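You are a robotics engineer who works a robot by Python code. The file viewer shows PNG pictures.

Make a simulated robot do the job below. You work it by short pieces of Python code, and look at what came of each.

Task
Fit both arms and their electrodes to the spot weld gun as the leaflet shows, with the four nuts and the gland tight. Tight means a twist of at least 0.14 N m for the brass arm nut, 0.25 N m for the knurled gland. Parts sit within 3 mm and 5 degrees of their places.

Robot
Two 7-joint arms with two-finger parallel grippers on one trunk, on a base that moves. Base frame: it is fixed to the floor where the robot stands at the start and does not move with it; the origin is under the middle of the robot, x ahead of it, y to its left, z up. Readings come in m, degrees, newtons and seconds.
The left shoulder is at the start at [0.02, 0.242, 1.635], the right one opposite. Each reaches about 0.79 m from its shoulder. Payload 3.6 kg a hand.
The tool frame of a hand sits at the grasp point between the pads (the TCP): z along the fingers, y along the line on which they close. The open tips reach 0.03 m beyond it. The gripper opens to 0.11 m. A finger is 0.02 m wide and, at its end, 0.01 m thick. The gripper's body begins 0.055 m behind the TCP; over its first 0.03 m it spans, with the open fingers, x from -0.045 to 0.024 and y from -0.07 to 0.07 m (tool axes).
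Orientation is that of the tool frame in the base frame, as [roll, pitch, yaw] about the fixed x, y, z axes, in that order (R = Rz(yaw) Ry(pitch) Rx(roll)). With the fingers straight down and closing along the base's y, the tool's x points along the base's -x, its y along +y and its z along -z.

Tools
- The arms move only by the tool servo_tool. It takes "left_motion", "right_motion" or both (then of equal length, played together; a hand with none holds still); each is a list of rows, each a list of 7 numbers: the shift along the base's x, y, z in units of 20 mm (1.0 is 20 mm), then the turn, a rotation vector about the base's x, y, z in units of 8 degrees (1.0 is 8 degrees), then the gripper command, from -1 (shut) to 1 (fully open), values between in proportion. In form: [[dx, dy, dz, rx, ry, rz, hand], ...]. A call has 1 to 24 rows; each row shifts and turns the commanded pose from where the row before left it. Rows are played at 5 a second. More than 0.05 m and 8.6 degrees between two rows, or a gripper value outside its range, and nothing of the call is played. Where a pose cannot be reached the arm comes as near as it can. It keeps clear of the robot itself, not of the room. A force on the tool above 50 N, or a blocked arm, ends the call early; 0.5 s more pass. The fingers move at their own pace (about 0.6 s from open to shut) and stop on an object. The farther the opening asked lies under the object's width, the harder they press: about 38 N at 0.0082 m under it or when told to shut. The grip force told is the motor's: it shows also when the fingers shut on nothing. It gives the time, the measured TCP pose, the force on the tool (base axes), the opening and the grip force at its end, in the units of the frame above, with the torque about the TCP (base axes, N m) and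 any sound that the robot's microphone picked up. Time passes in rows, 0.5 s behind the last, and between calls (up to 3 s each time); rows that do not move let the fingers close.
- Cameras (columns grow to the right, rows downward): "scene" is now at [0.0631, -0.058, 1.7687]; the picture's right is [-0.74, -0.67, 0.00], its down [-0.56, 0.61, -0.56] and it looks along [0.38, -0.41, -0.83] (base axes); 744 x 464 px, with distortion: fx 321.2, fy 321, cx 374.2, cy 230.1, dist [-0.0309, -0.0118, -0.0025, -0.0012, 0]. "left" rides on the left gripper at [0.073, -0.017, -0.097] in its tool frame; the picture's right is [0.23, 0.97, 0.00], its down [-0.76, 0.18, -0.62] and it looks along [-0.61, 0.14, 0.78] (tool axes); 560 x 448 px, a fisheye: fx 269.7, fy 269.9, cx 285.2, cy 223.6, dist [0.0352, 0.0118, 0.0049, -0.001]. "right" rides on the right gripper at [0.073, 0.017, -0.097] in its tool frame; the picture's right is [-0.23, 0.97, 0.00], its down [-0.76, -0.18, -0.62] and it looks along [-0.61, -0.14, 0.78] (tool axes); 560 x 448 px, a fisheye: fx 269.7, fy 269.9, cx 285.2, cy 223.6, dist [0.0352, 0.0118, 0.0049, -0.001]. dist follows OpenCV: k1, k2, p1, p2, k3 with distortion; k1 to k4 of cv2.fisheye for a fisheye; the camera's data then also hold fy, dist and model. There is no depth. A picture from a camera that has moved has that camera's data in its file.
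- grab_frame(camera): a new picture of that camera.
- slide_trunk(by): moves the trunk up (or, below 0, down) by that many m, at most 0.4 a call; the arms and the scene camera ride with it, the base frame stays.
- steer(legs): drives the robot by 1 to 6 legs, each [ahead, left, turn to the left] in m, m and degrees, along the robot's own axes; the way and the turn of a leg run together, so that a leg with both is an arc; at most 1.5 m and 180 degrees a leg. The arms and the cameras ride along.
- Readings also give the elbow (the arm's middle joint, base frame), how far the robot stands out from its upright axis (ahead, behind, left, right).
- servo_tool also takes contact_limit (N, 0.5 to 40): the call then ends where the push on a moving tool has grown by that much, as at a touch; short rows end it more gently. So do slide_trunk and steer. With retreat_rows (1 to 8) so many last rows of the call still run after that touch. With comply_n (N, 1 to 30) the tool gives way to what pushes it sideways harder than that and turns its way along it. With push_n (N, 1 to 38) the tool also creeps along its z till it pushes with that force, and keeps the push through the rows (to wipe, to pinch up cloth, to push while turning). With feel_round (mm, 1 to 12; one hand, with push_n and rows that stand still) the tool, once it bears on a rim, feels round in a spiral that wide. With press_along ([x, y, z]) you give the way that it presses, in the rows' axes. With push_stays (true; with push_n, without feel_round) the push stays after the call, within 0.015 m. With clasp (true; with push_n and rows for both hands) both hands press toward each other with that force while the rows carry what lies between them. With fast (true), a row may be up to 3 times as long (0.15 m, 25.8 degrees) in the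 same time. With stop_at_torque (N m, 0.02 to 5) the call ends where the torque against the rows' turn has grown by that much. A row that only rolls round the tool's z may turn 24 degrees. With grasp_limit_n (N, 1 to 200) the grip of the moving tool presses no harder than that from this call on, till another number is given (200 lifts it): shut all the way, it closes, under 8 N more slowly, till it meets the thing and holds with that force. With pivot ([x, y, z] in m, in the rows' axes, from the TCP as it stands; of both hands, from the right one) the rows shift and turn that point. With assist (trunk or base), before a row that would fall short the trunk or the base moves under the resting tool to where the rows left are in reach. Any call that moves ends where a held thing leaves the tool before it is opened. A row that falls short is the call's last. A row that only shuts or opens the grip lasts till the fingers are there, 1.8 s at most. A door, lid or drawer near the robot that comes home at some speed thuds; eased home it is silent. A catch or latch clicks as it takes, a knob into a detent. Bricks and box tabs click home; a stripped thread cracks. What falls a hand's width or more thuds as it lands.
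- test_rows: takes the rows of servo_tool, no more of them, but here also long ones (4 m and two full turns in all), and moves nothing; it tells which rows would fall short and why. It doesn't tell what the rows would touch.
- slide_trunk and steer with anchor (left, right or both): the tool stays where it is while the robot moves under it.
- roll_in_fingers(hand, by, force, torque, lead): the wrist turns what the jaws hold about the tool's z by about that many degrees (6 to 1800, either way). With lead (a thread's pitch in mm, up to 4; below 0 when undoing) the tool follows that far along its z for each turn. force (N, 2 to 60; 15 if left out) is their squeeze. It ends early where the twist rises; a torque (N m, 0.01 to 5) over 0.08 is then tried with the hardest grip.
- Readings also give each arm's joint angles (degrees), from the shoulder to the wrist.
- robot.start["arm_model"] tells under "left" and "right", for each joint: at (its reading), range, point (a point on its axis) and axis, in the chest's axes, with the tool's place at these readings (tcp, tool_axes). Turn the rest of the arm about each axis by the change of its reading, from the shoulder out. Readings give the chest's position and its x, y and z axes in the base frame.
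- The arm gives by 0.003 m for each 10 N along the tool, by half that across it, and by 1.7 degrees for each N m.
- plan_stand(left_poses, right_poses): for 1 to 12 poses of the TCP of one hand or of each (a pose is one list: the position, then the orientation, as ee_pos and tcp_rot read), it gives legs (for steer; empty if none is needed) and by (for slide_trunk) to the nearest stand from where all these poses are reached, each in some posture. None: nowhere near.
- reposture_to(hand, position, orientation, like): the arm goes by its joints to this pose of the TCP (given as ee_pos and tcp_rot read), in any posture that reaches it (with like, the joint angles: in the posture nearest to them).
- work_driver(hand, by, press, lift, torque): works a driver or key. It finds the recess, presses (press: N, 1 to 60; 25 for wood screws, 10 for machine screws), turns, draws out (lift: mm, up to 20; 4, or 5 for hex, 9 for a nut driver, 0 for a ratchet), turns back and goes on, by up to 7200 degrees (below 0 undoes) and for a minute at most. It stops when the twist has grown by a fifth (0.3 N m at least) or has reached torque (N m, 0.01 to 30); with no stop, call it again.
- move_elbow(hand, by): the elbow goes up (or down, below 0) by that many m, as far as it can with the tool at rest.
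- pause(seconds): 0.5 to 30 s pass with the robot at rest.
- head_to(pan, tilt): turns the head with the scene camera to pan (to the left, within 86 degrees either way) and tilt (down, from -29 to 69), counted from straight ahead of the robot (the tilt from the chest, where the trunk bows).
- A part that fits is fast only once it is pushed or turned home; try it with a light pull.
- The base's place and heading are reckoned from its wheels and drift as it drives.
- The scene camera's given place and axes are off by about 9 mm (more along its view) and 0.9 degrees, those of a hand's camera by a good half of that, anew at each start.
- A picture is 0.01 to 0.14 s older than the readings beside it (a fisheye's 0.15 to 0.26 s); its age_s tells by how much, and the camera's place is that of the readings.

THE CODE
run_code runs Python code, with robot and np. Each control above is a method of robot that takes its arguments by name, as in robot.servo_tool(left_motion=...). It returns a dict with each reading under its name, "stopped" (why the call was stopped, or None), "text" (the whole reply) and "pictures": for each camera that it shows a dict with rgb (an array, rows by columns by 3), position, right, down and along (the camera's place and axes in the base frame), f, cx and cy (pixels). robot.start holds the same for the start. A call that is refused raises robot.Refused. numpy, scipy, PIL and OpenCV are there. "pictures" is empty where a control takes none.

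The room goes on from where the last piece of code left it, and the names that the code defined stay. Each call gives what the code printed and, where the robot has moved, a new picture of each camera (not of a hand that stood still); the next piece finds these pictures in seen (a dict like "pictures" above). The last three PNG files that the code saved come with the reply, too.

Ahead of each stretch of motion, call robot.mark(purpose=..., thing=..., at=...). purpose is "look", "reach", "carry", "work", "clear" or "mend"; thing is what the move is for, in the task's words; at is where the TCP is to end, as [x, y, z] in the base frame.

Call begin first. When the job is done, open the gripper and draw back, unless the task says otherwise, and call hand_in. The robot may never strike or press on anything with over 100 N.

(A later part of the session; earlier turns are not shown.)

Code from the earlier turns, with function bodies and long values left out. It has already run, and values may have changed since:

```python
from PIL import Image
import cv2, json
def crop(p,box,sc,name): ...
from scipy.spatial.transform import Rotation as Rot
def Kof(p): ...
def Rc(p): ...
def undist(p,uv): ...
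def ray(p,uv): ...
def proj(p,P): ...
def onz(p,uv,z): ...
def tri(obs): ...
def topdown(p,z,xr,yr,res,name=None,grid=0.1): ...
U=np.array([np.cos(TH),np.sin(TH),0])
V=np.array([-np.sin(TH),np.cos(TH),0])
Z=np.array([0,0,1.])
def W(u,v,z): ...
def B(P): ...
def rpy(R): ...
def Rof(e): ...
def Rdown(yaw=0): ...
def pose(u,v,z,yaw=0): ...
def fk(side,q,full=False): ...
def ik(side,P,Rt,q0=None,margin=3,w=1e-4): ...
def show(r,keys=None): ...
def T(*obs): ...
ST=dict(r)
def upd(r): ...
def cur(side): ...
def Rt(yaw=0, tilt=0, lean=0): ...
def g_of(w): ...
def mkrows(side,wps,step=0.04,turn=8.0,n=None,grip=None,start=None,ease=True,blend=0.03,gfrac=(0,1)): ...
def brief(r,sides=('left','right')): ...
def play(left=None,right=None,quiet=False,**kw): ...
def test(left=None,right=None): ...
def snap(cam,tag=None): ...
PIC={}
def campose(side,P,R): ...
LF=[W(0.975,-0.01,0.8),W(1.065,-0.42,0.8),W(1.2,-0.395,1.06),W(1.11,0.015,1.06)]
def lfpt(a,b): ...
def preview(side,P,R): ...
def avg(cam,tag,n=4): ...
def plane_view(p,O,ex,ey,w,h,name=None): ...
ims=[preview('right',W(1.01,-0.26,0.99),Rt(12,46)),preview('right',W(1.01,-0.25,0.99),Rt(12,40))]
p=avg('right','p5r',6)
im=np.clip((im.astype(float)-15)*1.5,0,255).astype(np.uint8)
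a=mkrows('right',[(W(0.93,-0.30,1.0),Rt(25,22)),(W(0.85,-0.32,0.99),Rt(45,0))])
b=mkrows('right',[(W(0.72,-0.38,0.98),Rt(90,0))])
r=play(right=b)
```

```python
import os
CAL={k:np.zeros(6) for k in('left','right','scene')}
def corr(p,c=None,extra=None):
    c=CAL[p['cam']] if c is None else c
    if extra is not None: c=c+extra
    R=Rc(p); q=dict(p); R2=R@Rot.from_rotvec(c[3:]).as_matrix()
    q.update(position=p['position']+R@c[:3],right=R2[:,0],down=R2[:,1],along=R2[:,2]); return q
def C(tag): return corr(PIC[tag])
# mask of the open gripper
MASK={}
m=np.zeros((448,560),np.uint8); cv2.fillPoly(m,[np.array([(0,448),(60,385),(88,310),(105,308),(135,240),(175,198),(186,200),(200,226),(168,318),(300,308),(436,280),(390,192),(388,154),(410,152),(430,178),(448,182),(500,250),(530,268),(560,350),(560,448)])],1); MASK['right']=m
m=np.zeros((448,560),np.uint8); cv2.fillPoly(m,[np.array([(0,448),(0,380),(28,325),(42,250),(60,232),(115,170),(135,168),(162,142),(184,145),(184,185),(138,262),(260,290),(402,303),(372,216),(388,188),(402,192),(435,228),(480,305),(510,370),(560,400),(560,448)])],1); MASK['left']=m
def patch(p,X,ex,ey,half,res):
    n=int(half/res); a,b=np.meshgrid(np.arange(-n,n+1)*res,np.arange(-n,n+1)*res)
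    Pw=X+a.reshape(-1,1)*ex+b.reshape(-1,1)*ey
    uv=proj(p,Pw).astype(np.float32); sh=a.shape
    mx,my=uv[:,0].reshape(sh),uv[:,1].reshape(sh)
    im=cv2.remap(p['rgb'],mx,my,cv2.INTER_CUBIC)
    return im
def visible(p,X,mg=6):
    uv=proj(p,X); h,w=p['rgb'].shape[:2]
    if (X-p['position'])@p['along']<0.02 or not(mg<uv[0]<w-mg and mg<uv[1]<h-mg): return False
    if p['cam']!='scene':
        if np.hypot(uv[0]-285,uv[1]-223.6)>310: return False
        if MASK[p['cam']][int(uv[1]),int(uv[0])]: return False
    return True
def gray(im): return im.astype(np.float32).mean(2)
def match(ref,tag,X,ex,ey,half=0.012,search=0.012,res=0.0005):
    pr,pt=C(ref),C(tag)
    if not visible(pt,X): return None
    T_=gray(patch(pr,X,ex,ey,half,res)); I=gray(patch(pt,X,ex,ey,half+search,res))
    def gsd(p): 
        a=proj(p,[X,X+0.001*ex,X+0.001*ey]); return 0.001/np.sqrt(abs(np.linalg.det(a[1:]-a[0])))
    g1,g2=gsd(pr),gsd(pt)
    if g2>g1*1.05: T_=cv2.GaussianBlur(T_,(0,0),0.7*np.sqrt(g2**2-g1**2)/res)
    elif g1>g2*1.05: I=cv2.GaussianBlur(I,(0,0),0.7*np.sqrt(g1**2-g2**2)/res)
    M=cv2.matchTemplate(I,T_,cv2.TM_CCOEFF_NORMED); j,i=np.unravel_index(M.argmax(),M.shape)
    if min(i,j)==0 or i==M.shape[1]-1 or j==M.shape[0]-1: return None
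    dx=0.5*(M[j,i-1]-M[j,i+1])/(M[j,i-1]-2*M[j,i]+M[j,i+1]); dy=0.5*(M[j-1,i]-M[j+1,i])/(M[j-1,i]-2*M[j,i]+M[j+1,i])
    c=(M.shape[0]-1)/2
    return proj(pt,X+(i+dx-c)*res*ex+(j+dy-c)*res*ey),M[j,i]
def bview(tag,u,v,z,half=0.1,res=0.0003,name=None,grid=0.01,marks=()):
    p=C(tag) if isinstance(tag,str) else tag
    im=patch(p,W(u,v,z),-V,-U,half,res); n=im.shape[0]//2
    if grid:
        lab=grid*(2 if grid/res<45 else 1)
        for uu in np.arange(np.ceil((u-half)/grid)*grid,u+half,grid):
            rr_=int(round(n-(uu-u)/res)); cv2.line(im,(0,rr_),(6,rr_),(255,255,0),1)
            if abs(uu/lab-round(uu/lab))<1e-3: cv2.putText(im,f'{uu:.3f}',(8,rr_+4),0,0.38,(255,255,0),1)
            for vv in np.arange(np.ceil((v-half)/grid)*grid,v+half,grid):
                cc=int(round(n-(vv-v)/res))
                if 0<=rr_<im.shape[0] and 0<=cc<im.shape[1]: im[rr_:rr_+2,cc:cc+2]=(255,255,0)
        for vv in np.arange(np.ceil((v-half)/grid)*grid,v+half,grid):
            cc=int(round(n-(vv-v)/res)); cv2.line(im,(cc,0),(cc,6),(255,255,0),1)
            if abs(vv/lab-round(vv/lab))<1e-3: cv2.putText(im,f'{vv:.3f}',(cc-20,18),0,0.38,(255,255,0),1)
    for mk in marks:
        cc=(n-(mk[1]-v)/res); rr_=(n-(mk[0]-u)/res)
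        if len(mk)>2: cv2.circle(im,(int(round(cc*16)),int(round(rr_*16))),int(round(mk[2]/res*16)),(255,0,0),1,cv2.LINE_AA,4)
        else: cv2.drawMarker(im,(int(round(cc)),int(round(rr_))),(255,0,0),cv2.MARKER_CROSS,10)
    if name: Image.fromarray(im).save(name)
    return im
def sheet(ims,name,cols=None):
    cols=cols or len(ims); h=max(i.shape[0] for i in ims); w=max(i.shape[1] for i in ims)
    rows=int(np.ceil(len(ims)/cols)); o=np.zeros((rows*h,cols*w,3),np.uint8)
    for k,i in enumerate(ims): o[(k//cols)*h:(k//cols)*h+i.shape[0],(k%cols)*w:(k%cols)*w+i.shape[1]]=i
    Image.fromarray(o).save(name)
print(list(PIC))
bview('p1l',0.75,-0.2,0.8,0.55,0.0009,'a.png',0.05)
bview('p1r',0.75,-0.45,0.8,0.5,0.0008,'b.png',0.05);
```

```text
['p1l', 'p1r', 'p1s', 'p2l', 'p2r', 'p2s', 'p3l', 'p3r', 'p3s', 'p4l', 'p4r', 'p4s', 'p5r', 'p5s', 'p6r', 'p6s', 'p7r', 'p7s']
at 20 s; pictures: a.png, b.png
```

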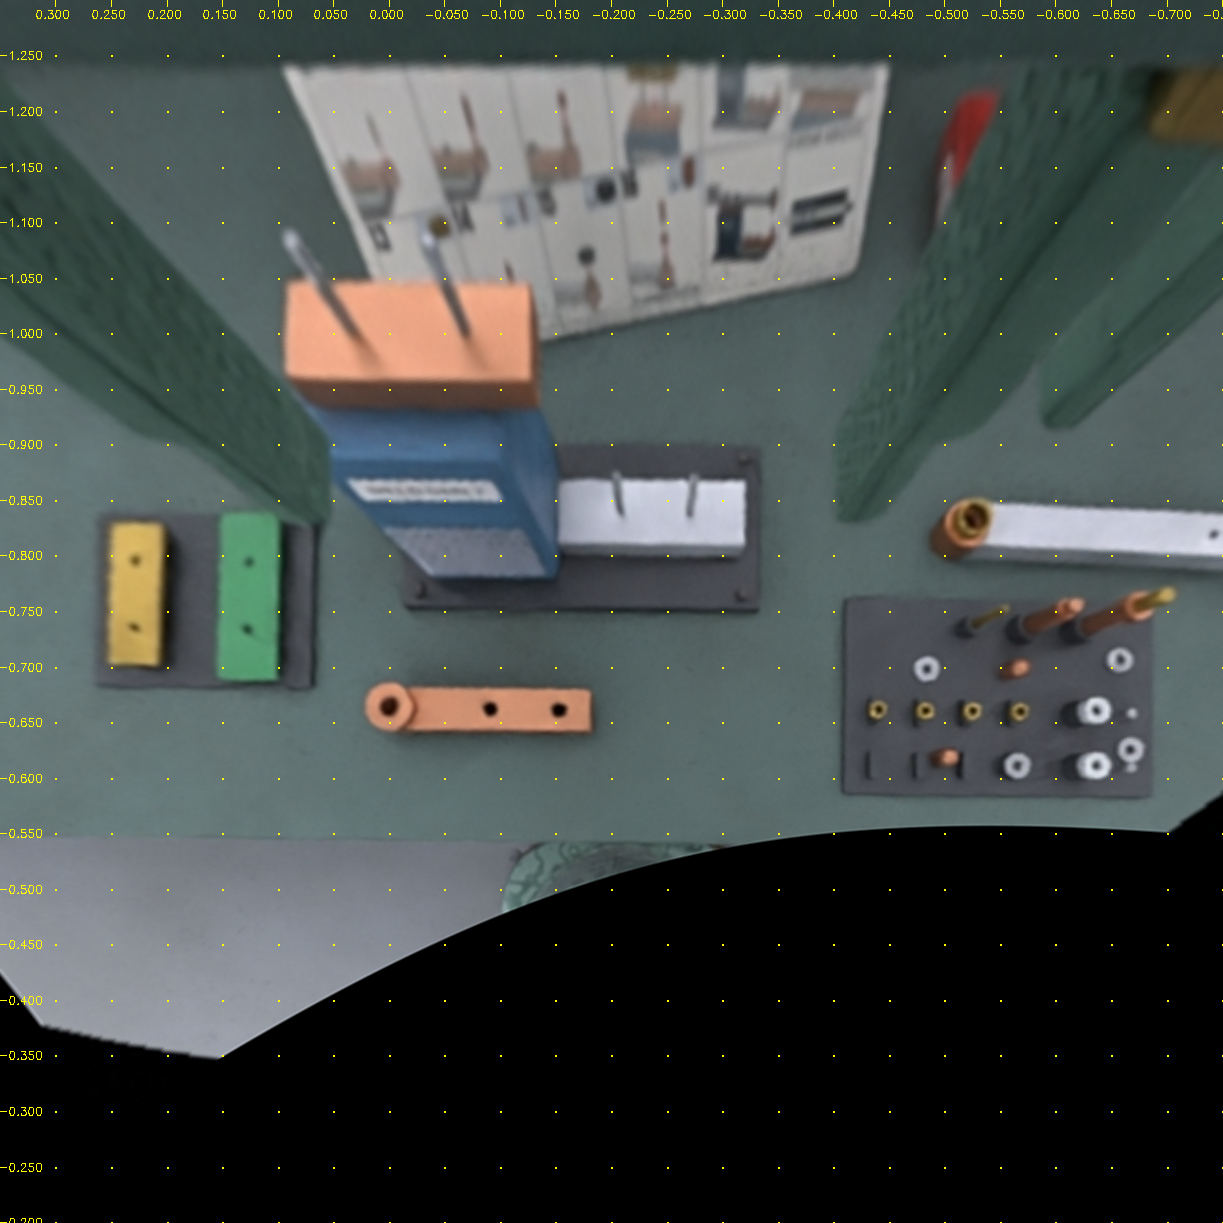

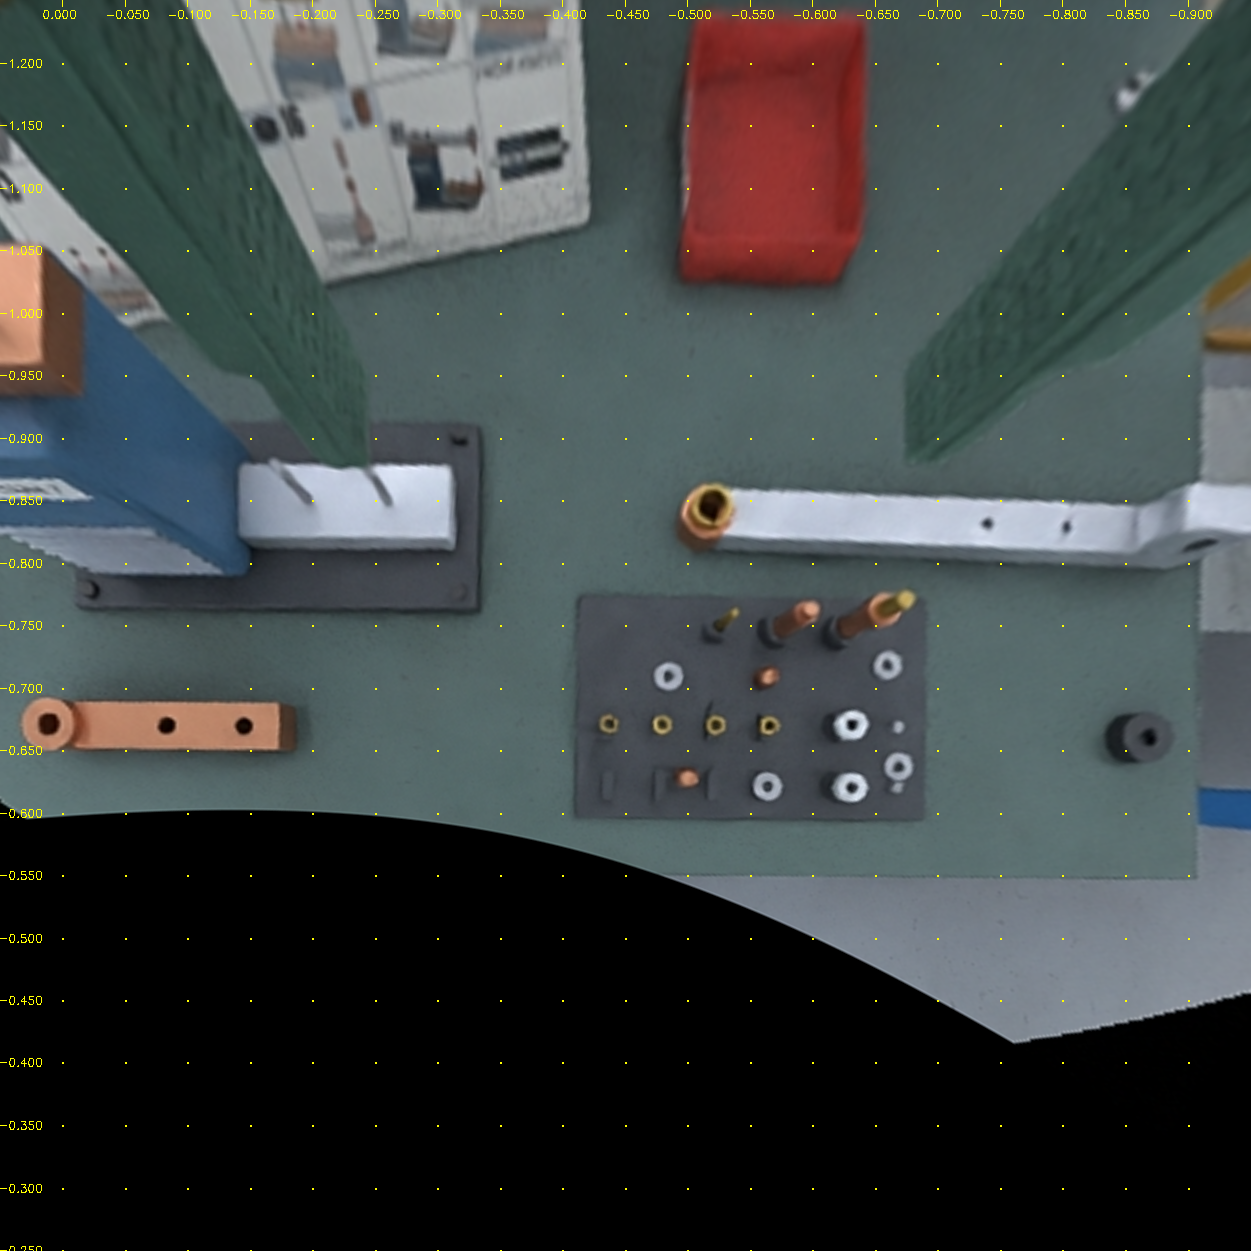

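```python
def pair(a,b,ta='p1l',tb='p1r'):
    pa,pb=PIC[ta],PIC[tb]
    return tri([(pa,proj(pa,W(*a,0.8))),(pb,proj(pb,W(*b,0.8)))])[0]
FE={}  # name: dict(X, ref, uv, ex, ey, half)
def addf(name,ref,uvw,z,half=0.009,ex=None,ey=None):
    p=PIC[ref]; uv=proj(p,W(*uvw,0.8)); X=onz(C(ref),uv,z)
    FE[name]=dict(X=X,ref=ref,uv=uv,ex=-V if ex is None else ex,ey=-U if ey is None else ey,half=half)
prs={'cuA':((0.661,-0.153),(0.670,-0.145)),'cuB':((0.662,-0.091),(0.670,-0.083)),'cuE':((0.664,0.0),(0.671,0.012)),
'bed1':((0.811,-0.32),(0.822,-0.31)),'bed2':((0.867,-0.32),(0.878,-0.31)),'w1':((0.699,-0.484),(0.710,-0.485)),'w2':((0.611,-0.566),(0.622,-0.564)),
'w3':((0.706,-0.658),(0.719,-0.660)),'w4':((0.626,-0.668),(0.637,-0.669)),'n1':((0.662,-0.440),(0.672,-0.437)),'n2':((0.661,-0.483),(0.671,-0.480)),'n3':((0.66,-0.525),(0.671,-0.523)),'n4':((0.66,-0.567),(0.671,-0.565)),
'b1':((0.661,-0.637),(0.671,-0.632)),'b2':((0.611,-0.637),(0.621,-0.631)),'hold':((0.834,-0.527),(0.846,-0.52)),'upB':((0.819,-0.743),(0.832,-0.739)),
'mat1':((0.762,-0.408),(0.774,-0.412)),'mat2':((0.586,-0.408),(0.596,-0.41)),'gb1':((0.75,-0.333),(0.762,-0.334)),'gb2':((0.898,-0.334),(0.911,-0.335)),'gb3':((0.752,-0.012),(0.764,-0.012))}
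for k,(a,b) in prs.items():
    X=pair(a,b); z={'cuA':.83,'cuB':.83,'cuE':.836,'bed1':.83,'bed2':.83,'hold':.85,'upB':.825,'b1':.825,'b2':.825}.get(k,0.81)
    print(k,B(X)); addf(k,'p1r',b,z,0.012 if k[0] in 'cbmgh' else 0.011)
for k,a in {'g1':(0.733,0.127),'g2':(0.795,0.126),'y1':(0.735,0.229),'y2':(0.796,0.228),'gc1':(0.689,0.101),'gc2':(0.69,0.154),'gc3':(0.838,0.151),'gc4':(0.838,0.098),'yc1':(0.702,0.207),'yc2':(0.702,0.252),'yc3':(0.829,0.25),'yc4':(0.828,0.205)}.items():
    addf(k,'p1l',a,0.812,0.01)
lx=(LF[1]-LF[0])/np.linalg.norm(LF[1]-LF[0]); ly=(LF[0]-LF[3])/np.linalg.norm(LF[0]-LF[3])
for i,a in enumerate(np.linspace(0.1,0.9,7)):
    for j,b in enumerate(np.linspace(0.12,0.85,4)):
        X=lfpt(a,b); p=C('p3r')
        if visible(p,X,15): FE[f'L{i}{j}']=dict(X=X,ref='p3r',uv=proj(p,X),ex=lx,ey=ly,half=0.022)
OBS={}
def collect(tags,names=None,search=0.02,thr=0.8):
    for k in (names or FE):
        f=FE[k]; pr=C(f['ref']); d=ray(pr,f['uv']); n=np.cross(f['ex'],f['ey']); X=pr['position']+d*((f['X']-pr['position'])@n)/(d@n)
        OBS.setdefault(k,{})[f['ref']]=f['uv']
        for t in tags:
            if t==f['ref']: continue
            m=match(f['ref'],t,X,f['ex'],f['ey'],f['half'],search,0.0005 if f['half']<0.02 else 0.001)
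            if m is not None and m[1]>thr: OBS[k][t]=m[0]
            else: OBS[k].pop(t,None)
from scipy.sparse import lil_matrix
DPOSE={}
def bundle(verbose=True,sp=0.0004,sr=0.08):
    names=[k for k in OBS if len(OBS[k])>=2]; tags=sorted({t for k in names for t in OBS[k]})
    cams=['left','right','scene']; ti={t:i for i,t in enumerate(tags)}
    by={t:[(i,OBS[k][t]) for i,k in enumerate(names) if t in OBS[k]] for t in tags}
    idx={t:np.array([a for a,b in by[t]]) for t in tags}; uvs={t:np.array([b for a,b in by[t]]) for t in tags}
    n0=18+6*len(tags)
    x0=np.r_[np.concatenate([CAL[c] for c in cams]),np.zeros(6*len(tags)),np.concatenate([FE[k]['X'] for k in names])]
    def resid(x):
        X=x[n0:].reshape(-1,3); o=[]
        for t in tags:
            c=x[6*cams.index(PIC[t]['cam']):][:6]+x[18+6*ti[t]:][:6]
            o.append(((proj(corr(PIC[t],c),X[idx[t]])-uvs[t])/0.4).ravel())
        return o
    def f(x):
        pri=[x[:18]/np.tile(np.r_[[0.005]*3,[np.radians(0.6)]*3],3),x[18:n0]/np.tile(np.r_[[sp]*3,[np.radians(sr)]*3],len(tags))]
        o=np.concatenate(resid(x)); o=np.sign(o)*np.sqrt(2*np.log1p(o*o/2)*1.0+1e-18)
        return np.concatenate([o]+pri)
    M=sum(2*len(idx[t]) for t in tags); Sp=lil_matrix((M+n0,len(x0)),dtype=int); r0=0
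    for t in tags:
        n=2*len(idx[t]); ci=6*cams.index(PIC[t]['cam']); Sp[r0:r0+n,ci:ci+6]=1; Sp[r0:r0+n,18+6*ti[t]:24+6*ti[t]]=1
        for j,i in enumerate(idx[t]): Sp[r0+2*j:r0+2*j+2,n0+3*i:n0+3*i+3]=1
        r0+=n
    for i in range(n0): Sp[M+i,i]=1
    from scipy.optimize._numdiff import approx_derivative,group_columns
    Sp=Sp.tocsr(); gcol=group_columns(Sp); x=x0.copy(); lam=1e-3
    for it in range(40):
        f0=f(x); J=approx_derivative(f,x,method='3-point',abs_step=1e-6,sparsity=(Sp,gcol)).toarray(); H=J.T@J
        while True:
            dx=-np.linalg.solve(H+lam*np.diag(np.diag(H))*1e-3+1e-3*np.eye(len(x)),J.T@f0)
            if (f(x+dx)**2).sum()<(f0**2).sum() or lam>1e7: break
            lam*=5
        lam/=3; x=x+dx
        if np.abs(dx).max()<1e-5: break
    cov=np.linalg.inv(H+1e-3*np.eye(len(x))); sd=np.sqrt(np.diag(cov))
    for i,c in enumerate(cams):
        CAL[c]=x[6*i:6*i+6].copy()
        if verbose: print(c,(CAL[c][:3]*1e3).round(2),np.degrees(CAL[c][3:]).round(2),'sd',(sd[6*i:6*i+3]*1e3).round(2),np.degrees(sd[6*i+3:6*i+6]).round(2))
    for i,k in enumerate(names): FE[k]['X']=x[n0+3*i:][:3].copy(); FE[k]['sd']=sd[n0+3*i:][:3]
    rs=resid(x)
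    for t,o in zip(tags,rs):
        DPOSE[t]=x[18+6*ti[t]:][:6].copy(); e=np.linalg.norm(o.reshape(-1,2),axis=1)*0.4
        if verbose: print(t,len(e),'med %.2f'%np.median(e),(DPOSE[t][:3]*1e3).round(1),np.degrees(DPOSE[t][3:]).round(2),[(names[i],round(float(v),1)) for i,v in zip(idx[t],e) if v>1.5])
HT=['p1l','p1r','p2l','p2r','p3l','p3r','p4l','p4r','p5r','p6r','p7r']
collect(HT); bundle()
```

```text
cuA [ 0.664  -0.1545  0.8147]
cuB [ 0.6645 -0.0942  0.8141]
cuE [ 0.6651 -0.0096  0.8221]
bed1 [ 0.806  -0.3157  0.8248]
bed2 [ 0.8585 -0.3158  0.8258]
w1 [ 0.7061 -0.4876  0.7913]
w2 [ 0.6165 -0.5674  0.7952]
w3 [ 0.7155 -0.6694  0.7855]
w4 [ 0.632  -0.6814  0.7823]
n1 [ 0.6667 -0.4378  0.803 ]
n2 [ 0.6657 -0.4806  0.8028]
n3 [ 0.6656 -0.5245  0.7988]
n4 [ 0.6657 -0.5669  0.7982]
b1 [ 0.6652 -0.6296  0.8074]
b2 [ 0.616  -0.6293  0.8069]
hold [ 0.8282 -0.5132  0.8249]
upB [ 0.8158 -0.7217  0.822 ]
mat1 [ 0.7733 -0.4133  0.7837]
mat2 [ 0.5902 -0.4116  0.7857]
gb1 [ 0.7583 -0.334   0.7922]
gb2 [ 0.9073 -0.3351  0.7955]
gb3 [ 0.7611 -0.0057  0.7898]
left [-0.25 -2.51 -4.58] [-0.43  0.4  -0.33] sd [1.01 1.43 1.06] [0.12 0.1  0.1 ]
right [-2.13 -0.13 -1.83] [0.42 0.2  0.17] sd [0.67 1.05 0.8 ] [0.1  0.09 0.09]
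scene [0. 0. 0.] [0. 0. 0.] sd [5. 5. 5.] [0.6 0.6 0.6]
p1l 45 med 0.22 [0.5 0.3 0.3] [-0.06  0.26 -0.11] [('gb3', 3.3), ('yc1', 105.9), ('yc2', 150.2)]
p1r 32 med 0.32 [-0.  -0.9 -0.5] [ 0.3   0.24 -0.48] []
p2l 21 med 0.28 [-0.2  0.2 -0.2] [-0.06 -0.17  0.01] [('gc2', 166.9), ('yc1', 14.6), ('yc2', 21.2)]
p2r 27 med 0.11 [0.  0.1 0.2] [-0.04  0.01 -0.02] []
p3l 15 med 0.25 [-0.  -0.3 -0.1] [ 0.08 -0.03  0.09] [('bed2', 9.0), ('gc2', 158.1), ('yc1', 14.1), ('yc2', 29.0)]
p3r 27 med 0.11 [0.2 0.5 0.1] [-0.15  0.06  0.03] []
p4l 12 med 0.25 [-0.2 -0.2 -0. ] [ 0.04 -0.05  0.  ] [('gc2', 143.5), ('yc1', 42.7), ('yc2', 71.0)]
p4r 24 med 0.16 [ 0.2 -1.   0.3] [ 0.26  0.07 -0.05] []
p5r 20 med 0.20 [-0.4  0.5 -0.5] [-0.05 -0.04  0.02] [('L03', 13.0)]
p6r 16 med 1.24 [-0.5  1.6  0.6] [-0.41 -0.25  0.16] [('cuA', 1.9), ('cuB', 2.1), ('cuE', 2.4), ('gb1', 3.1), ('g1', 3.2), ('y1', 3.5), ('L10', 2.0)]
p7r 18 med 0.27 [ 0.5 -0.8 -0.2] [ 0.1  -0.07  0.35] [('bed1', 3.2)]
at 20 s; pictures: none, as the robot has not moved
```

```python
def CC(t): return corr(PIC[t],None,DPOSE.get(t))
for k in('yc1','yc2','gc2'): FE[k]['X']=onz(C('p1l'),FE[k]['uv'],0.812)
for k in FE:
    if k[0]!='L' and not(0.78<FE[k]['X'][2]<0.87): print('bad',k,B(FE[k]['X'])); FE[k]['X']=onz(C(FE[k]['ref']),FE[k]['uv'],0.81)
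OBS={}
collect(HT,search=0.008,thr=0.85); bundle(sp=0.001,sr=0.3)
for k in FE:
    if k[0]!='L' and 'sd' in FE[k]: print(k,B(FE[k]['X']),(FE[k]['sd']*1e3).round(1),list(OBS[k]))
def drawobs(t,sc=2):
    im=cv2.resize(PIC[t]['rgb'],None,fx=sc,fy=sc,interpolation=cv2.INTER_CUBIC)
    for k in OBS:
        if t in OBS[k]:
            a=(OBS[k][t]+.5)*sc-.5; b=(proj(CC(t),FE[k]['X'])+.5)*sc-.5
            cv2.drawMarker(im,tuple(np.round(a).astype(int)),(255,0,0),cv2.MARKER_CROSS,8); cv2.line(im,tuple(np.round(a).astype(int)),tuple(np.round(a+(b-a)*8).astype(int)),(255,255,0),1)
    return im
Image.fromarray(drawobs('p6r')).save('a.png')
for t in HT: 
    p=PIC[t]; M=p['Rt'].T@Rc(p); print(t,p['Rt'].T@(p['position']-p['tcp']),M[:,2],p['age_s'])
```

```text
left [ 0.3  -0.34 -1.46] [-0.31  0.33 -0.25] sd [1.7  2.14 2.12] [0.24 0.21 0.24]
right [-1.35 -1.42  1.02] [0.28 0.05 0.34] sd [1.15 1.58 1.67] [0.2  0.19 0.2 ]
scene [0. 0. 0.] [0. 0. 0.] sd [5. 5. 5.] [0.6 0.6 0.6]
p1l 43 med 0.13 [0.4 0.6 0.4] [-0.05  0.31 -0.16] []
p1r 28 med 0.05 [-0.  -0.2 -0.6] [ 0.35  0.46 -0.61] []
p2l 22 med 0.16 [ 0.   0.3 -0.2] [-0.12 -0.18  0.01] []
p2r 27 med 0.05 [ 0.  -0.3  0.2] [ 0.    0.05 -0.13] []
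p3l 18 med 0.16 [ 0.  -0.3 -0.3] [ 0.07 -0.03  0.09] []
p3r 27 med 0.06 [ 0.   0.5 -0. ] [-0.08  0.12 -0.05] []
p4l 13 med 0.16 [-0.4 -0.6  0.1] [ 0.02 -0.02  0.01] []
p4r 24 med 0.09 [ 0.4 -1.1  0.8] [ 0.39  0.09 -0.12] []
p5r 18 med 0.05 [-0.8  0.5 -0.4] [ 0.13 -0.01 -0.08] []
p6r 7 med 0.10 [-0.1  1.2 -0.4] [-0.81 -0.36  0.73] []
p7r 16 med 0.11 [ 0.4 -0.7  0.5] [ 0.08 -0.33  0.35] []
cuA [ 0.661  -0.1508  0.8132] [1.8 1.6 2.5] ['p1r', 'p1l', 'p2l', 'p3l', 'p7r']
cuB [ 0.6606 -0.0903  0.8139] [1.9 1.6 2.5] ['p1r', 'p1l', 'p2l', 'p3l', 'p4l']
cuE [ 0.6601 -0.0042  0.821 ] [2.  1.7 2.6] ['p1r', 'p1l', 'p3l', 'p4l']
bed1 [ 0.8082 -0.3088  0.8195] [1.5 1.4 2.5] ['p1r', 'p1l', 'p2l', 'p3l', 'p7r']
bed2 [ 0.8608 -0.3105  0.8191] [1.7 1.5 2.8] ['p1r', 'p1l', 'p2l']
w1 [ 0.7058 -0.4835  0.7924] [1.4 1.6 3.5] ['p1r', 'p1l', 'p7r']
w2 [ 0.6179 -0.5613  0.8008] [1.8 2.6 4.9] ['p1r', 'p1l']
w3 [ 0.7167 -0.6609  0.7903] [1.7 4.8 6.6] ['p1r', 'p1l']
w4 [ 0.6336 -0.6714  0.7901] [2.2 4.4 6.3] ['p1r', 'p1l']
n1 [ 0.666  -0.4345  0.8043] [1.5 1.5 3.1] ['p1r', 'p1l', 'p7r']
n2 [ 0.6653 -0.4766  0.8054] [1.5 1.9 4.3] ['p1r', 'p1l']
n3 [ 0.666  -0.5193  0.8037] [1.6 2.3 4.6] ['p1r', 'p1l']
n4 [ 0.6664 -0.5605  0.8039] [1.6 2.7 5. ] ['p1r', 'p1l']
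b1 [ 0.6662 -0.621   0.8144] [1.8 3.6 5.5] ['p1r', 'p1l']
b2 [ 0.6181 -0.6213  0.8132] [2.  3.4 5.4] ['p1r', 'p1l']
hold [ 0.8288 -0.509   0.8238] [1.5 1.7 3.1] ['p1r', 'p1l', 'p2l', 'p7r']
upB [ 0.822  -0.7223  0.8123] [1.9 7.4 7.9] ['p1r', 'p1l']
mat1 [ 0.772 -0.409  0.784] [1.5 1.4 2.9] ['p1r', 'p1l', 'p2l', 'p7r']
mat2 [ 0.5885 -0.4098  0.7846] [1.7 1.6 3. ] ['p1r', 'p1l', 'p7r']
gb1 [ 0.7581 -0.3291  0.7868] [1.5 1.4 2.7] ['p1r', 'p1l', 'p6r', 'p7r']
gb2 [ 0.9114 -0.329   0.7874] [1.8 1.4 3. ] ['p1r', 'p1l', 'p4r', 'p7r']
gb3 [ 0.7481 -0.0234  0.8176] [1.3 2.3 2.5] ['p1r']
g1 [0.7305 0.1319 0.8045] [2.3 1.8 3.2] ['p1l', 'p2l', 'p3l', 'p4l']
g2 [0.7921 0.1324 0.8039] [2.4 1.8 3.1] ['p1l', 'p2l', 'p3l', 'p4l']
y1 [0.7301 0.2318 0.807 ] [2.6 2.1 3.6] ['p1l', 'p2l', 'p3l', 'p4l']
y2 [0.7915 0.2323 0.8054] [2.7 2.  3.5] ['p1l', 'p2l', 'p3l', 'p4l']
gc1 [0.6869 0.1058 0.8029] [2.3 1.7 3.1] ['p1l', 'p2l', 'p3l', 'p4l']
gc2 [0.6879 0.1572 0.8056] [2.4 1.8 3.6] ['p1l', 'p3l', 'p4l']
gc3 [0.8365 0.159  0.8017] [2.5 1.8 3.2] ['p1l', 'p2l', 'p3l', 'p4l']
gc4 [0.8342 0.1038 0.8071] [1.5 1.  2. ] ['p1l']
yc1 [0.6984 0.2108 0.805 ] [2.5 2.1 3.7] ['p1l', 'p3l', 'p4l']
yc2 [0.6972 0.2535 0.8077] [2.6 2.2 3.7] ['p1l', 'p2l', 'p3l', 'p4l']
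yc3 [0.8246 0.2555 0.8052] [2.8 2.1 3.5] ['p1l', 'p2l', 'p3l', 'p4l']
yc4 [0.8239 0.2113 0.8049] [2.7 1.9 3.3] ['p1l', 'p2l', 'p3l', 'p4l']
p1l [ 0.0729 -0.0192 -0.0965] [-0.6071  0.139   0.7824] 0.2
p1r [ 0.0744  0.0159 -0.0963] [-0.6054 -0.1401  0.7835] 0.245
p2l [ 0.073  -0.0191 -0.0963] [-0.6072  0.1427  0.7816] 0.179
p2r [ 0.0743  0.0165 -0.097 ] [-0.6081 -0.1392  0.7816] 0.258
p3l [ 0.0743 -0.0187 -0.0981] [-0.6071  0.1428  0.7817] 0.196
p3r [ 0.0742  0.0165 -0.0971] [-0.607  -0.1395  0.7823] 0.241
p4l [ 0.0747 -0.0181 -0.0966] [-0.6074  0.1417  0.7816] 0.21
p4r [ 0.074   0.0162 -0.0987] [-0.6078 -0.1403  0.7816] 0.256
p5r [ 0.0749  0.016  -0.0974] [-0.6064 -0.1415  0.7825] 0.238
p6r [ 0.0735  0.0166 -0.097 ] [-0.6052 -0.1421  0.7833] 0.249
p7r [ 0.0744  0.0183 -0.0972] [-0.6075 -0.1439  0.7812] 0.23
at 20 s; pictures: a.png
```

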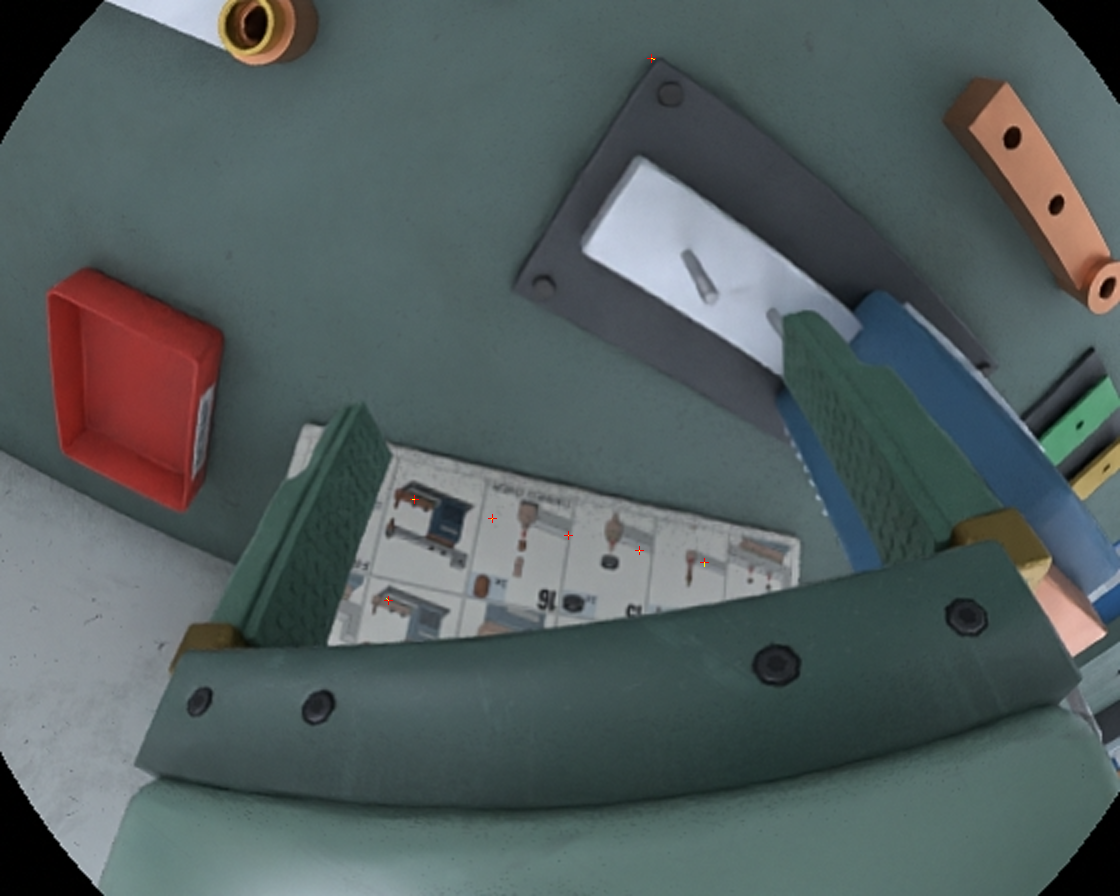

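```python
r=robot.grab_frame(camera='right'); print(r.keys()); print(r['text'][:600])
for i in range(3):
    p=snap('right'); print(p['position'],p['along'],p['right'],p['age_s'],np.abs(p['rgb'].astype(int)-PIC['p7r']['rgb']).mean())
p0=PIC['p7r']; print(p0['position'],p0['along'],p0['right'])
PIC['p7r2']=p
def shift(pa,pb,boxes):
    o=[]
    for (x0,y0,x1,y1) in boxes:
        a=gray(pa['rgb'][y0:y1,x0:x1]); b=gray(pb['rgb'][y0:y1,x0:x1])
        Wm=np.eye(2,3,dtype=np.float32); cv2.findTransformECC(a,b,Wm,cv2.MOTION_TRANSLATION,(3,100,1e-6),None,3); o.append(Wm[:,2].copy())
    return np.array(o)
print(shift(p0,p,[(100,0,180,60),(230,160,290,230),(330,225,385,295),(260,0,340,70)]))
q=snap('left','p4l2'); print(q['position'],q['along'],PIC['p4l']['position'],PIC['p4l']['along'])
print(shift(PIC['p4l'],q,[(230,55,330,140),(325,105,420,180),(40,5,170,60)]))
```

```text
dict_keys(['stopped', 'text', 'taken', 'pictures'])
taken
[ 0.5035 -0.6655  1.0781] [ 0.3425  0.5204 -0.7822] [-0.8356  0.5494 -0.0004] 0.23 5.0113879145408164
[ 0.5035 -0.6655  1.0781] [ 0.3425  0.5204 -0.7822] [-0.8356  0.5494 -0.0004] 0.23 8.207696906887755
[ 0.5035 -0.6655  1.0781] [ 0.3425  0.5204 -0.7822] [-0.8356  0.5494 -0.0004] 0.23 7.360993303571429
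[ 0.5035 -0.6655  1.0781] [ 0.3425  0.5204 -0.7822] [-0.8356  0.5494 -0.0004]
[[ 0.0122  0.0092]
 [ 0.0363 -0.057 ]
 [-0.076   0.0125]
 [ 0.0218 -0.0001]]
[ 0.656  -0.1134  1.0467] [ 0.6166 -0.0795 -0.7833] [ 0.6563 -0.1133  1.047 ] [ 0.6181 -0.0793 -0.7822]
[[0.1448 0.3691]
 [0.0221 0.4557]
 [0.4178 0.3432]]
at 20 s; pictures: none, as the robot has not moved
```

```python
C0=lambda tag: corr(PIC[tag])
C=CC
for k in('gb3','gc4'): FE.pop(k); OBS.pop(k,None)
collect(HT,search=0.015,thr=0.8); bundle(sp=0.002,sr=0.4,verbose=False)
collect(HT,search=0.006,thr=0.8); bundle(sp=0.002,sr=0.4)
sheet([drawobs('p6r',1.5),drawobs('p7r',1.5),drawobs('p1r',1.5),drawobs('p2r',1.5)],'a.png',2)
```

```text
left [ 0.79 -0.31 -1.29] [-0.35  0.27 -0.2 ] sd [2.48 2.66 2.78] [0.3  0.26 0.29]
right [-1.57 -1.47  1.1 ] [0.23 0.07 0.33] sd [1.77 2.08 2.15] [0.25 0.24 0.25]
scene [0. 0. 0.] [0. 0. 0.] sd [5. 5. 5.] [0.6 0.6 0.6]
p1l 43 med 0.12 [0.9 1.1 0.3] [ 0.02  0.28 -0.19] []
p1r 32 med 0.09 [ 0.9 -0.2 -1.2] [ 0.38  0.37 -0.58] []
p2l 26 med 0.14 [ 0.2  0.2 -0.3] [-0.13 -0.18 -0.  ] []
p2r 27 med 0.04 [-0.  -0.1  0.1] [ 0.04  0.05 -0.12] []
p3l 19 med 0.18 [-0.3 -0.5 -0.4] [0.01 0.01 0.1 ] []
p3r 27 med 0.05 [-0.1  0.6 -0.1] [-0.06  0.13 -0.03] []
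p4l 13 med 0.17 [-0.6 -0.8  0.2] [-0.06  0.01  0.  ] []
p4r 24 med 0.07 [ 0.1 -1.8  0.8] [ 0.3   0.13 -0.12] []
p5r 19 med 0.03 [-0.8  1.1 -0.1] [ 0.27  0.02 -0.07] []
p6r 15 med 0.17 [-0.9  0.7  0.2] [-0.9  -0.32  0.64] [('gb1', 1.8)]
p7r 18 med 0.16 [ 0.6 -0.5  0.5] [ 0.06 -0.37  0.43] [('bed1', 2.0)]
at 20 s; pictures: a.png
```

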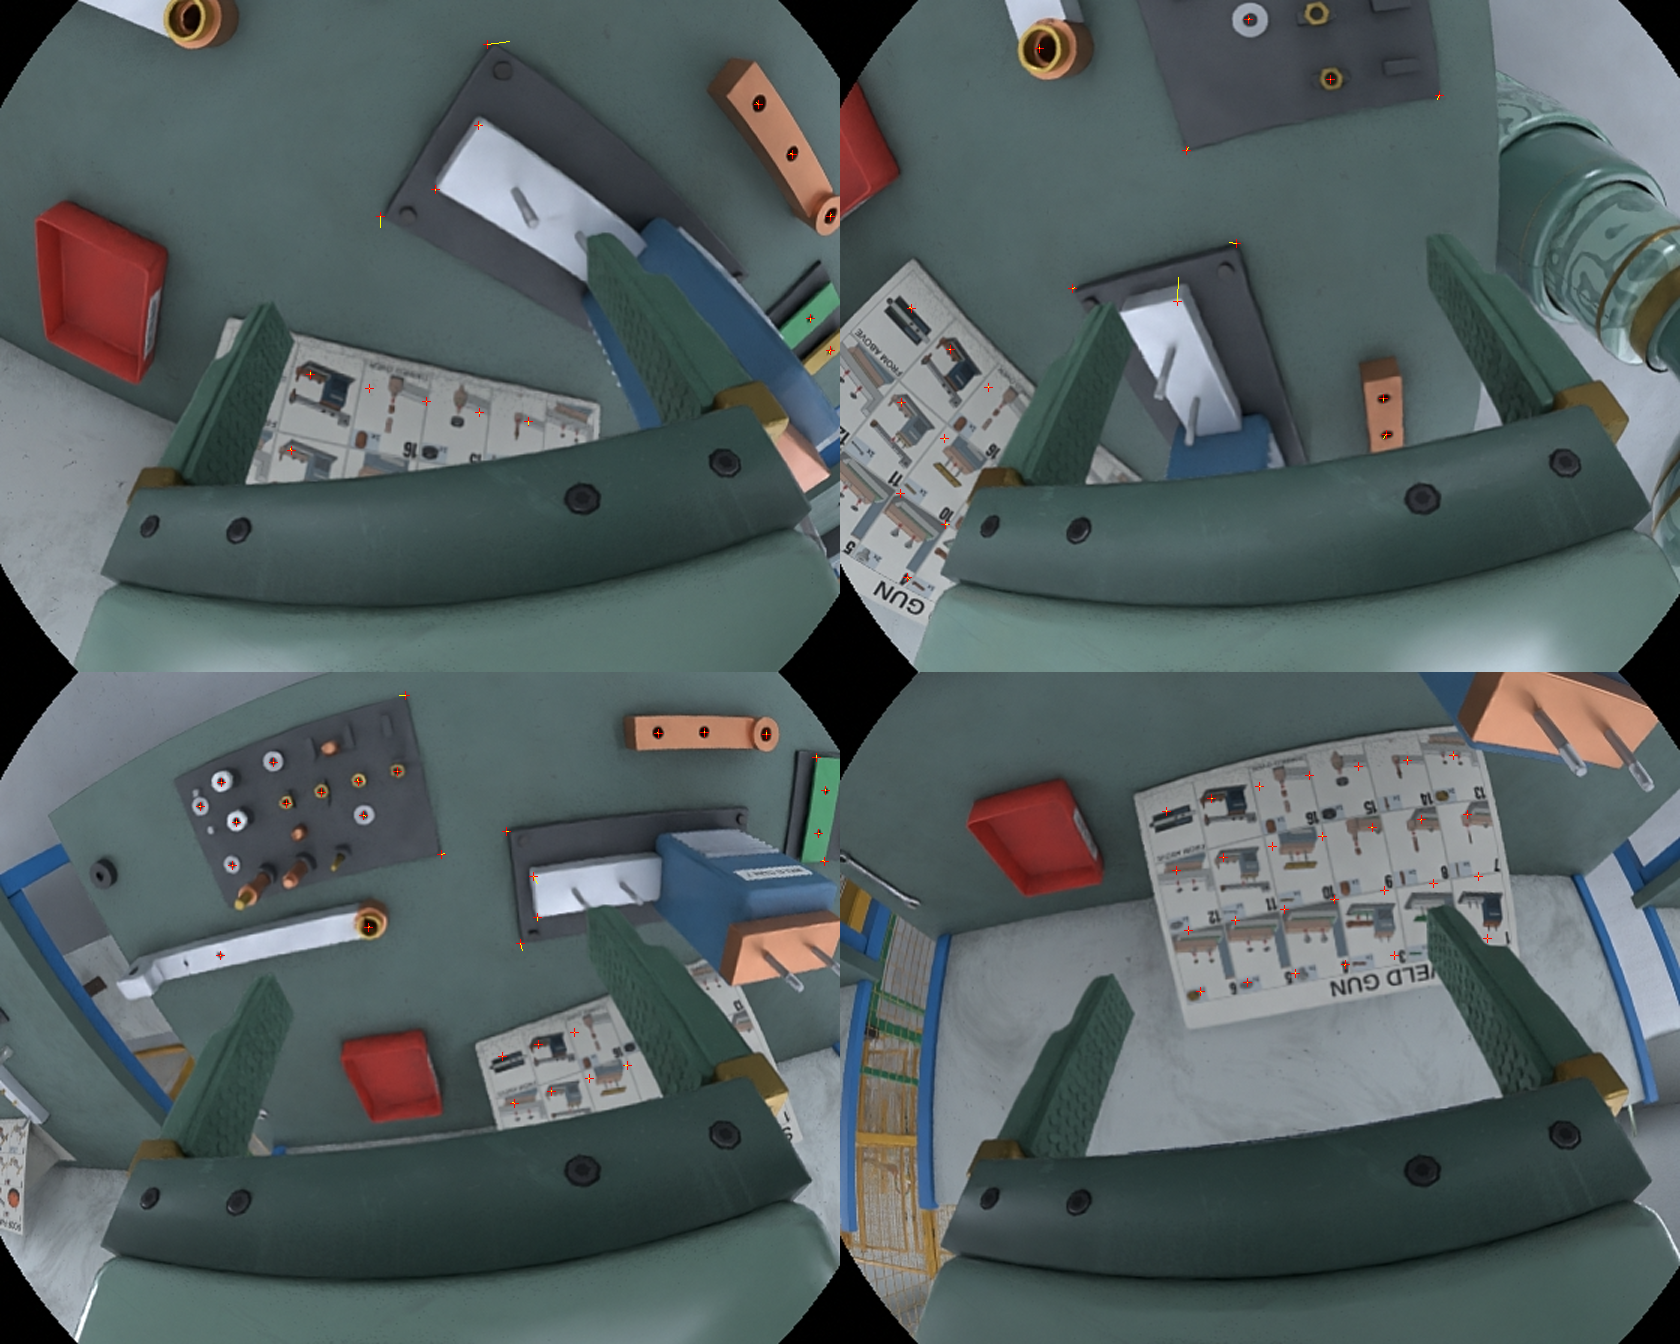

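```python
def snap(cam,tag=None,n=1):
    ps=[robot.grab_frame(camera=cam)['pictures'][cam] for i in range(n)]; p=dict(ps[-1])
    if n>1: p['rgb']=np.round(np.mean([q['rgb'].astype(float) for q in ps],0)).astype(np.uint8)
    if cam!='scene': p['tcp'],p['Rt']=cur(cam); p['q']=list(ST[cam+'_joint angles']); p['w']=ST[cam+'_grip_width']
    p['cam']=cam
    if tag: PIC[tag]=p
    return p
NOM={}
for s in('left','right'):
    ts=[t for t in HT if t[-1]==s[0]]
    tt=np.mean([PIC[t]['Rt'].T@(PIC[t]['position']-PIC[t]['tcp']) for t in ts],0)
    MM=Rot.from_matrix([PIC[t]['Rt'].T@Rc(PIC[t]) for t in ts]).mean().as_matrix(); NOM[s]=(tt,MM); print(s,tt,MM.T)
def toolcam(s,p=None,c=None):
    # camera in the tool frame
    q=dict(p if p is not None else PIC['p1'+s[0]]); tt,MM=NOM[s]
    q.update(position=tt,right=MM[:,0],down=MM[:,1],along=MM[:,2]); return corr(q,c)
def zoom(p,box,sc,lines=(),pts=(),gain=1.0):
    x0,y0,x1,y1=box
    im=cv2.resize(p['rgb'][y0:y1,x0:x1],None,fx=sc,fy=sc,interpolation=cv2.INTER_CUBIC)
    if gain!=1: im=np.clip(im*float(gain),0,255).astype(np.uint8)
    tr=lambda uv:((np.array(uv)-[x0,y0]+.5)*sc-.5)
    for L in lines:
        col=(255,0,0)
        if isinstance(L,tuple): L,col=L
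        L=np.array(L); Q=np.vstack([np.linspace(L[i],L[i+1],8) for i in range(len(L)-1)])
        cv2.polylines(im,[np.round(tr(proj(p,Q))*16).astype(np.int32)],False,col,1,cv2.LINE_AA,4)
    for uv in pts: cv2.drawMarker(im,tuple(np.round(tr(uv)).astype(int)),(255,0,0),cv2.MARKER_CROSS,9)
    st=10 if sc>=5 else 20
    for x in range(int(np.ceil(x0/st)*st),x1,st):
        c=int((x-x0+.5)*sc); cv2.line(im,(c,0),(c,6),(255,255,0),1); cv2.putText(im,str(x),(c-12,17),0,0.38,(255,255,0),1)
    for y in range(int(np.ceil(y0/st)*st),y1,st):
        c=int((y-y0+.5)*sc); cv2.line(im,(0,c),(6,c),(255,255,0),1); cv2.putText(im,str(y),(8,c+4),0,0.38,(255,255,0),1)
    return im
def fingerlines(w):
    L=[]
    for s in(1,-1):
        y=s*w/2; L.append([(0.01,y,-0.04),(0.01,y,0.03),(-0.01,y,0.03),(-0.01,y,-0.04)]); L.append([(0.01,y,0.03),(0.01,y+s*0.01,0.03),(0.01,y+s*0.01,0.0)])
    return L
pr=toolcam('right',PIC['p3r']); pl=toolcam('left',snap('left','p4l2',5))
sheet([zoom(pr,(100,180,220,330),5,fingerlines(0.11),gain=1.6),zoom(pr,(380,145,500,295),5,fingerlines(0.11),gain=1.6),zoom(pl,(80,130,200,280),5,fingerlines(0.11),gain=1.6),zoom(pl,(365,175,485,325),5,fingerlines(0.11),gain=1.6)],'a.png',2)
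```

```text
left [ 0.0737 -0.0188 -0.0969] [[ 0.2273  0.9738  0.0002]
 [-0.7613  0.1778 -0.6235]
 [-0.6072  0.1415  0.7818]]
right [ 0.0742  0.0166 -0.0972] [[-0.2273  0.9738 -0.0008]
 [-0.7617 -0.1783 -0.6229]
 [-0.6068 -0.1409  0.7823]]
at 20 s; pictures: a.png
```

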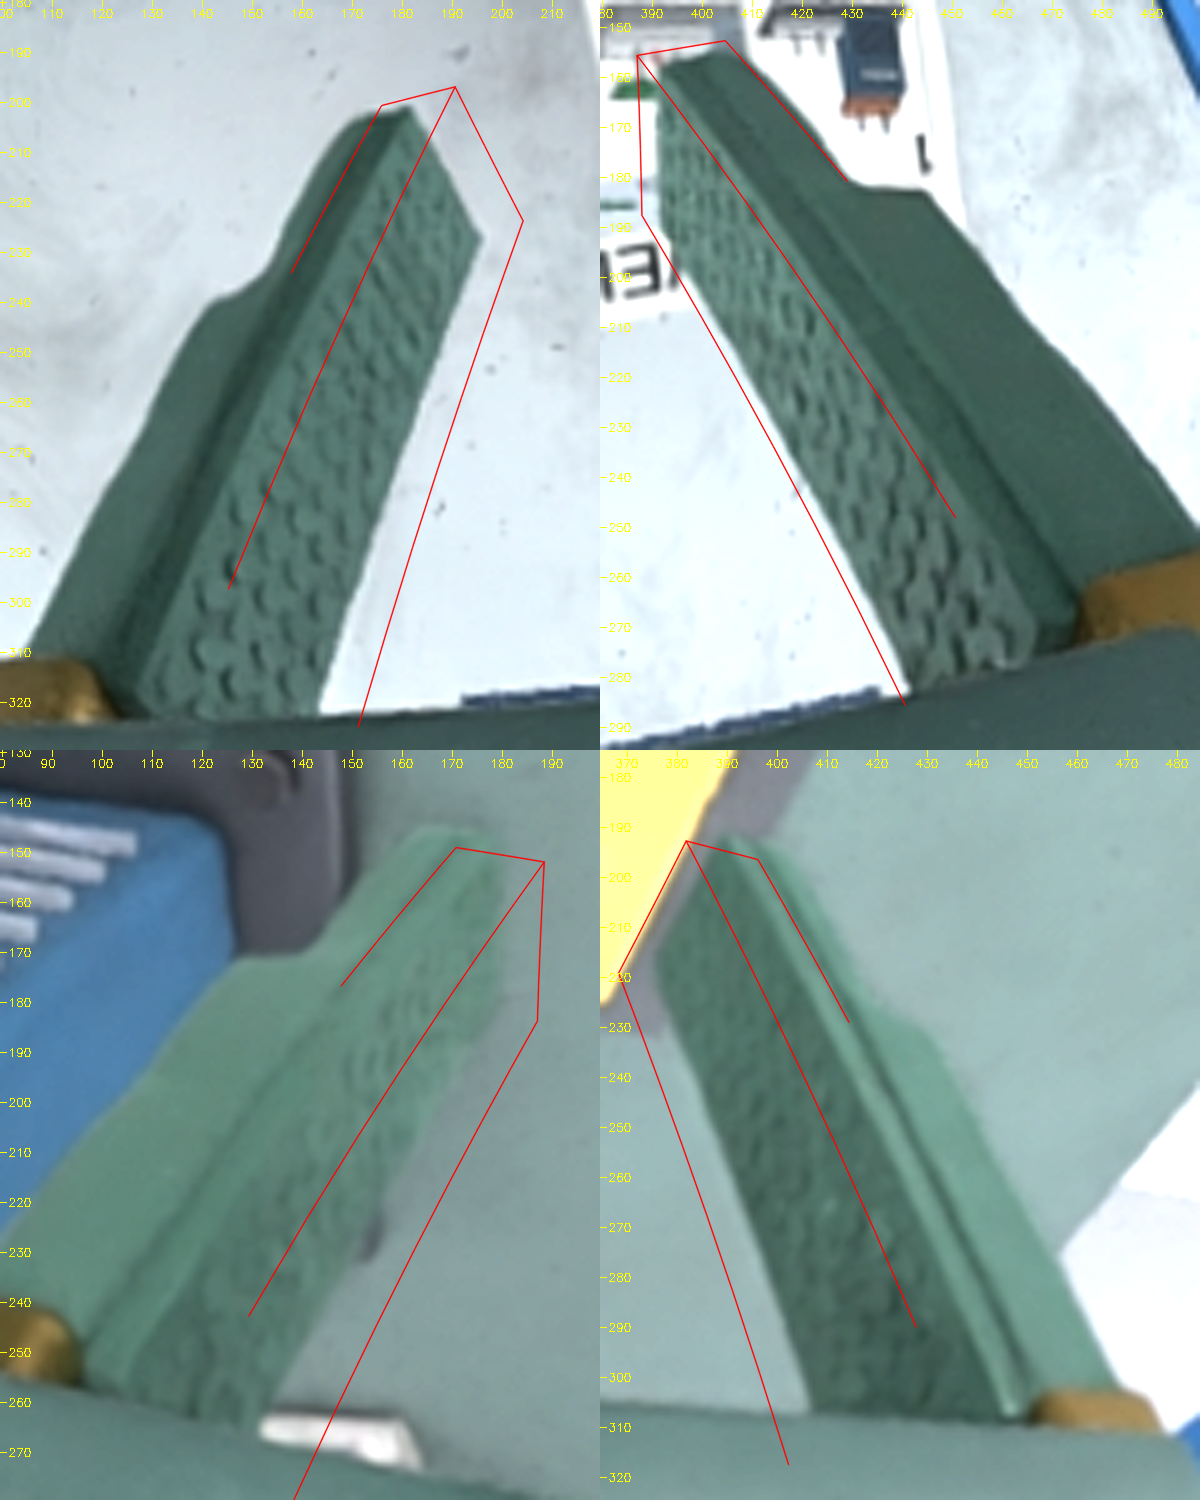

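```python
sheet([zoom(C('p6r'),(280,60,440,200),5),zoom(C('p7r'),(170,170,310,320),5),zoom(C('p1r'),(340,100,500,240),5),zoom(C('p1l'),(200,130,380,280),4.5)],'a.png',2)
sheet([zoom(C('p3r'),(400,0,560,100),5),zoom(C('p1r'),(460,130,560,230),5),zoom(C('p2r'),(400,0,560,100),5),zoom(C('p1l'),(270,190,390,285),5),zoom(C('p4r'),(400,0,560,190),4),zoom(C('p3l'),(0,100,180,270),4)],'b.png',2)
```

```text
at 20 s; pictures: a.png
```

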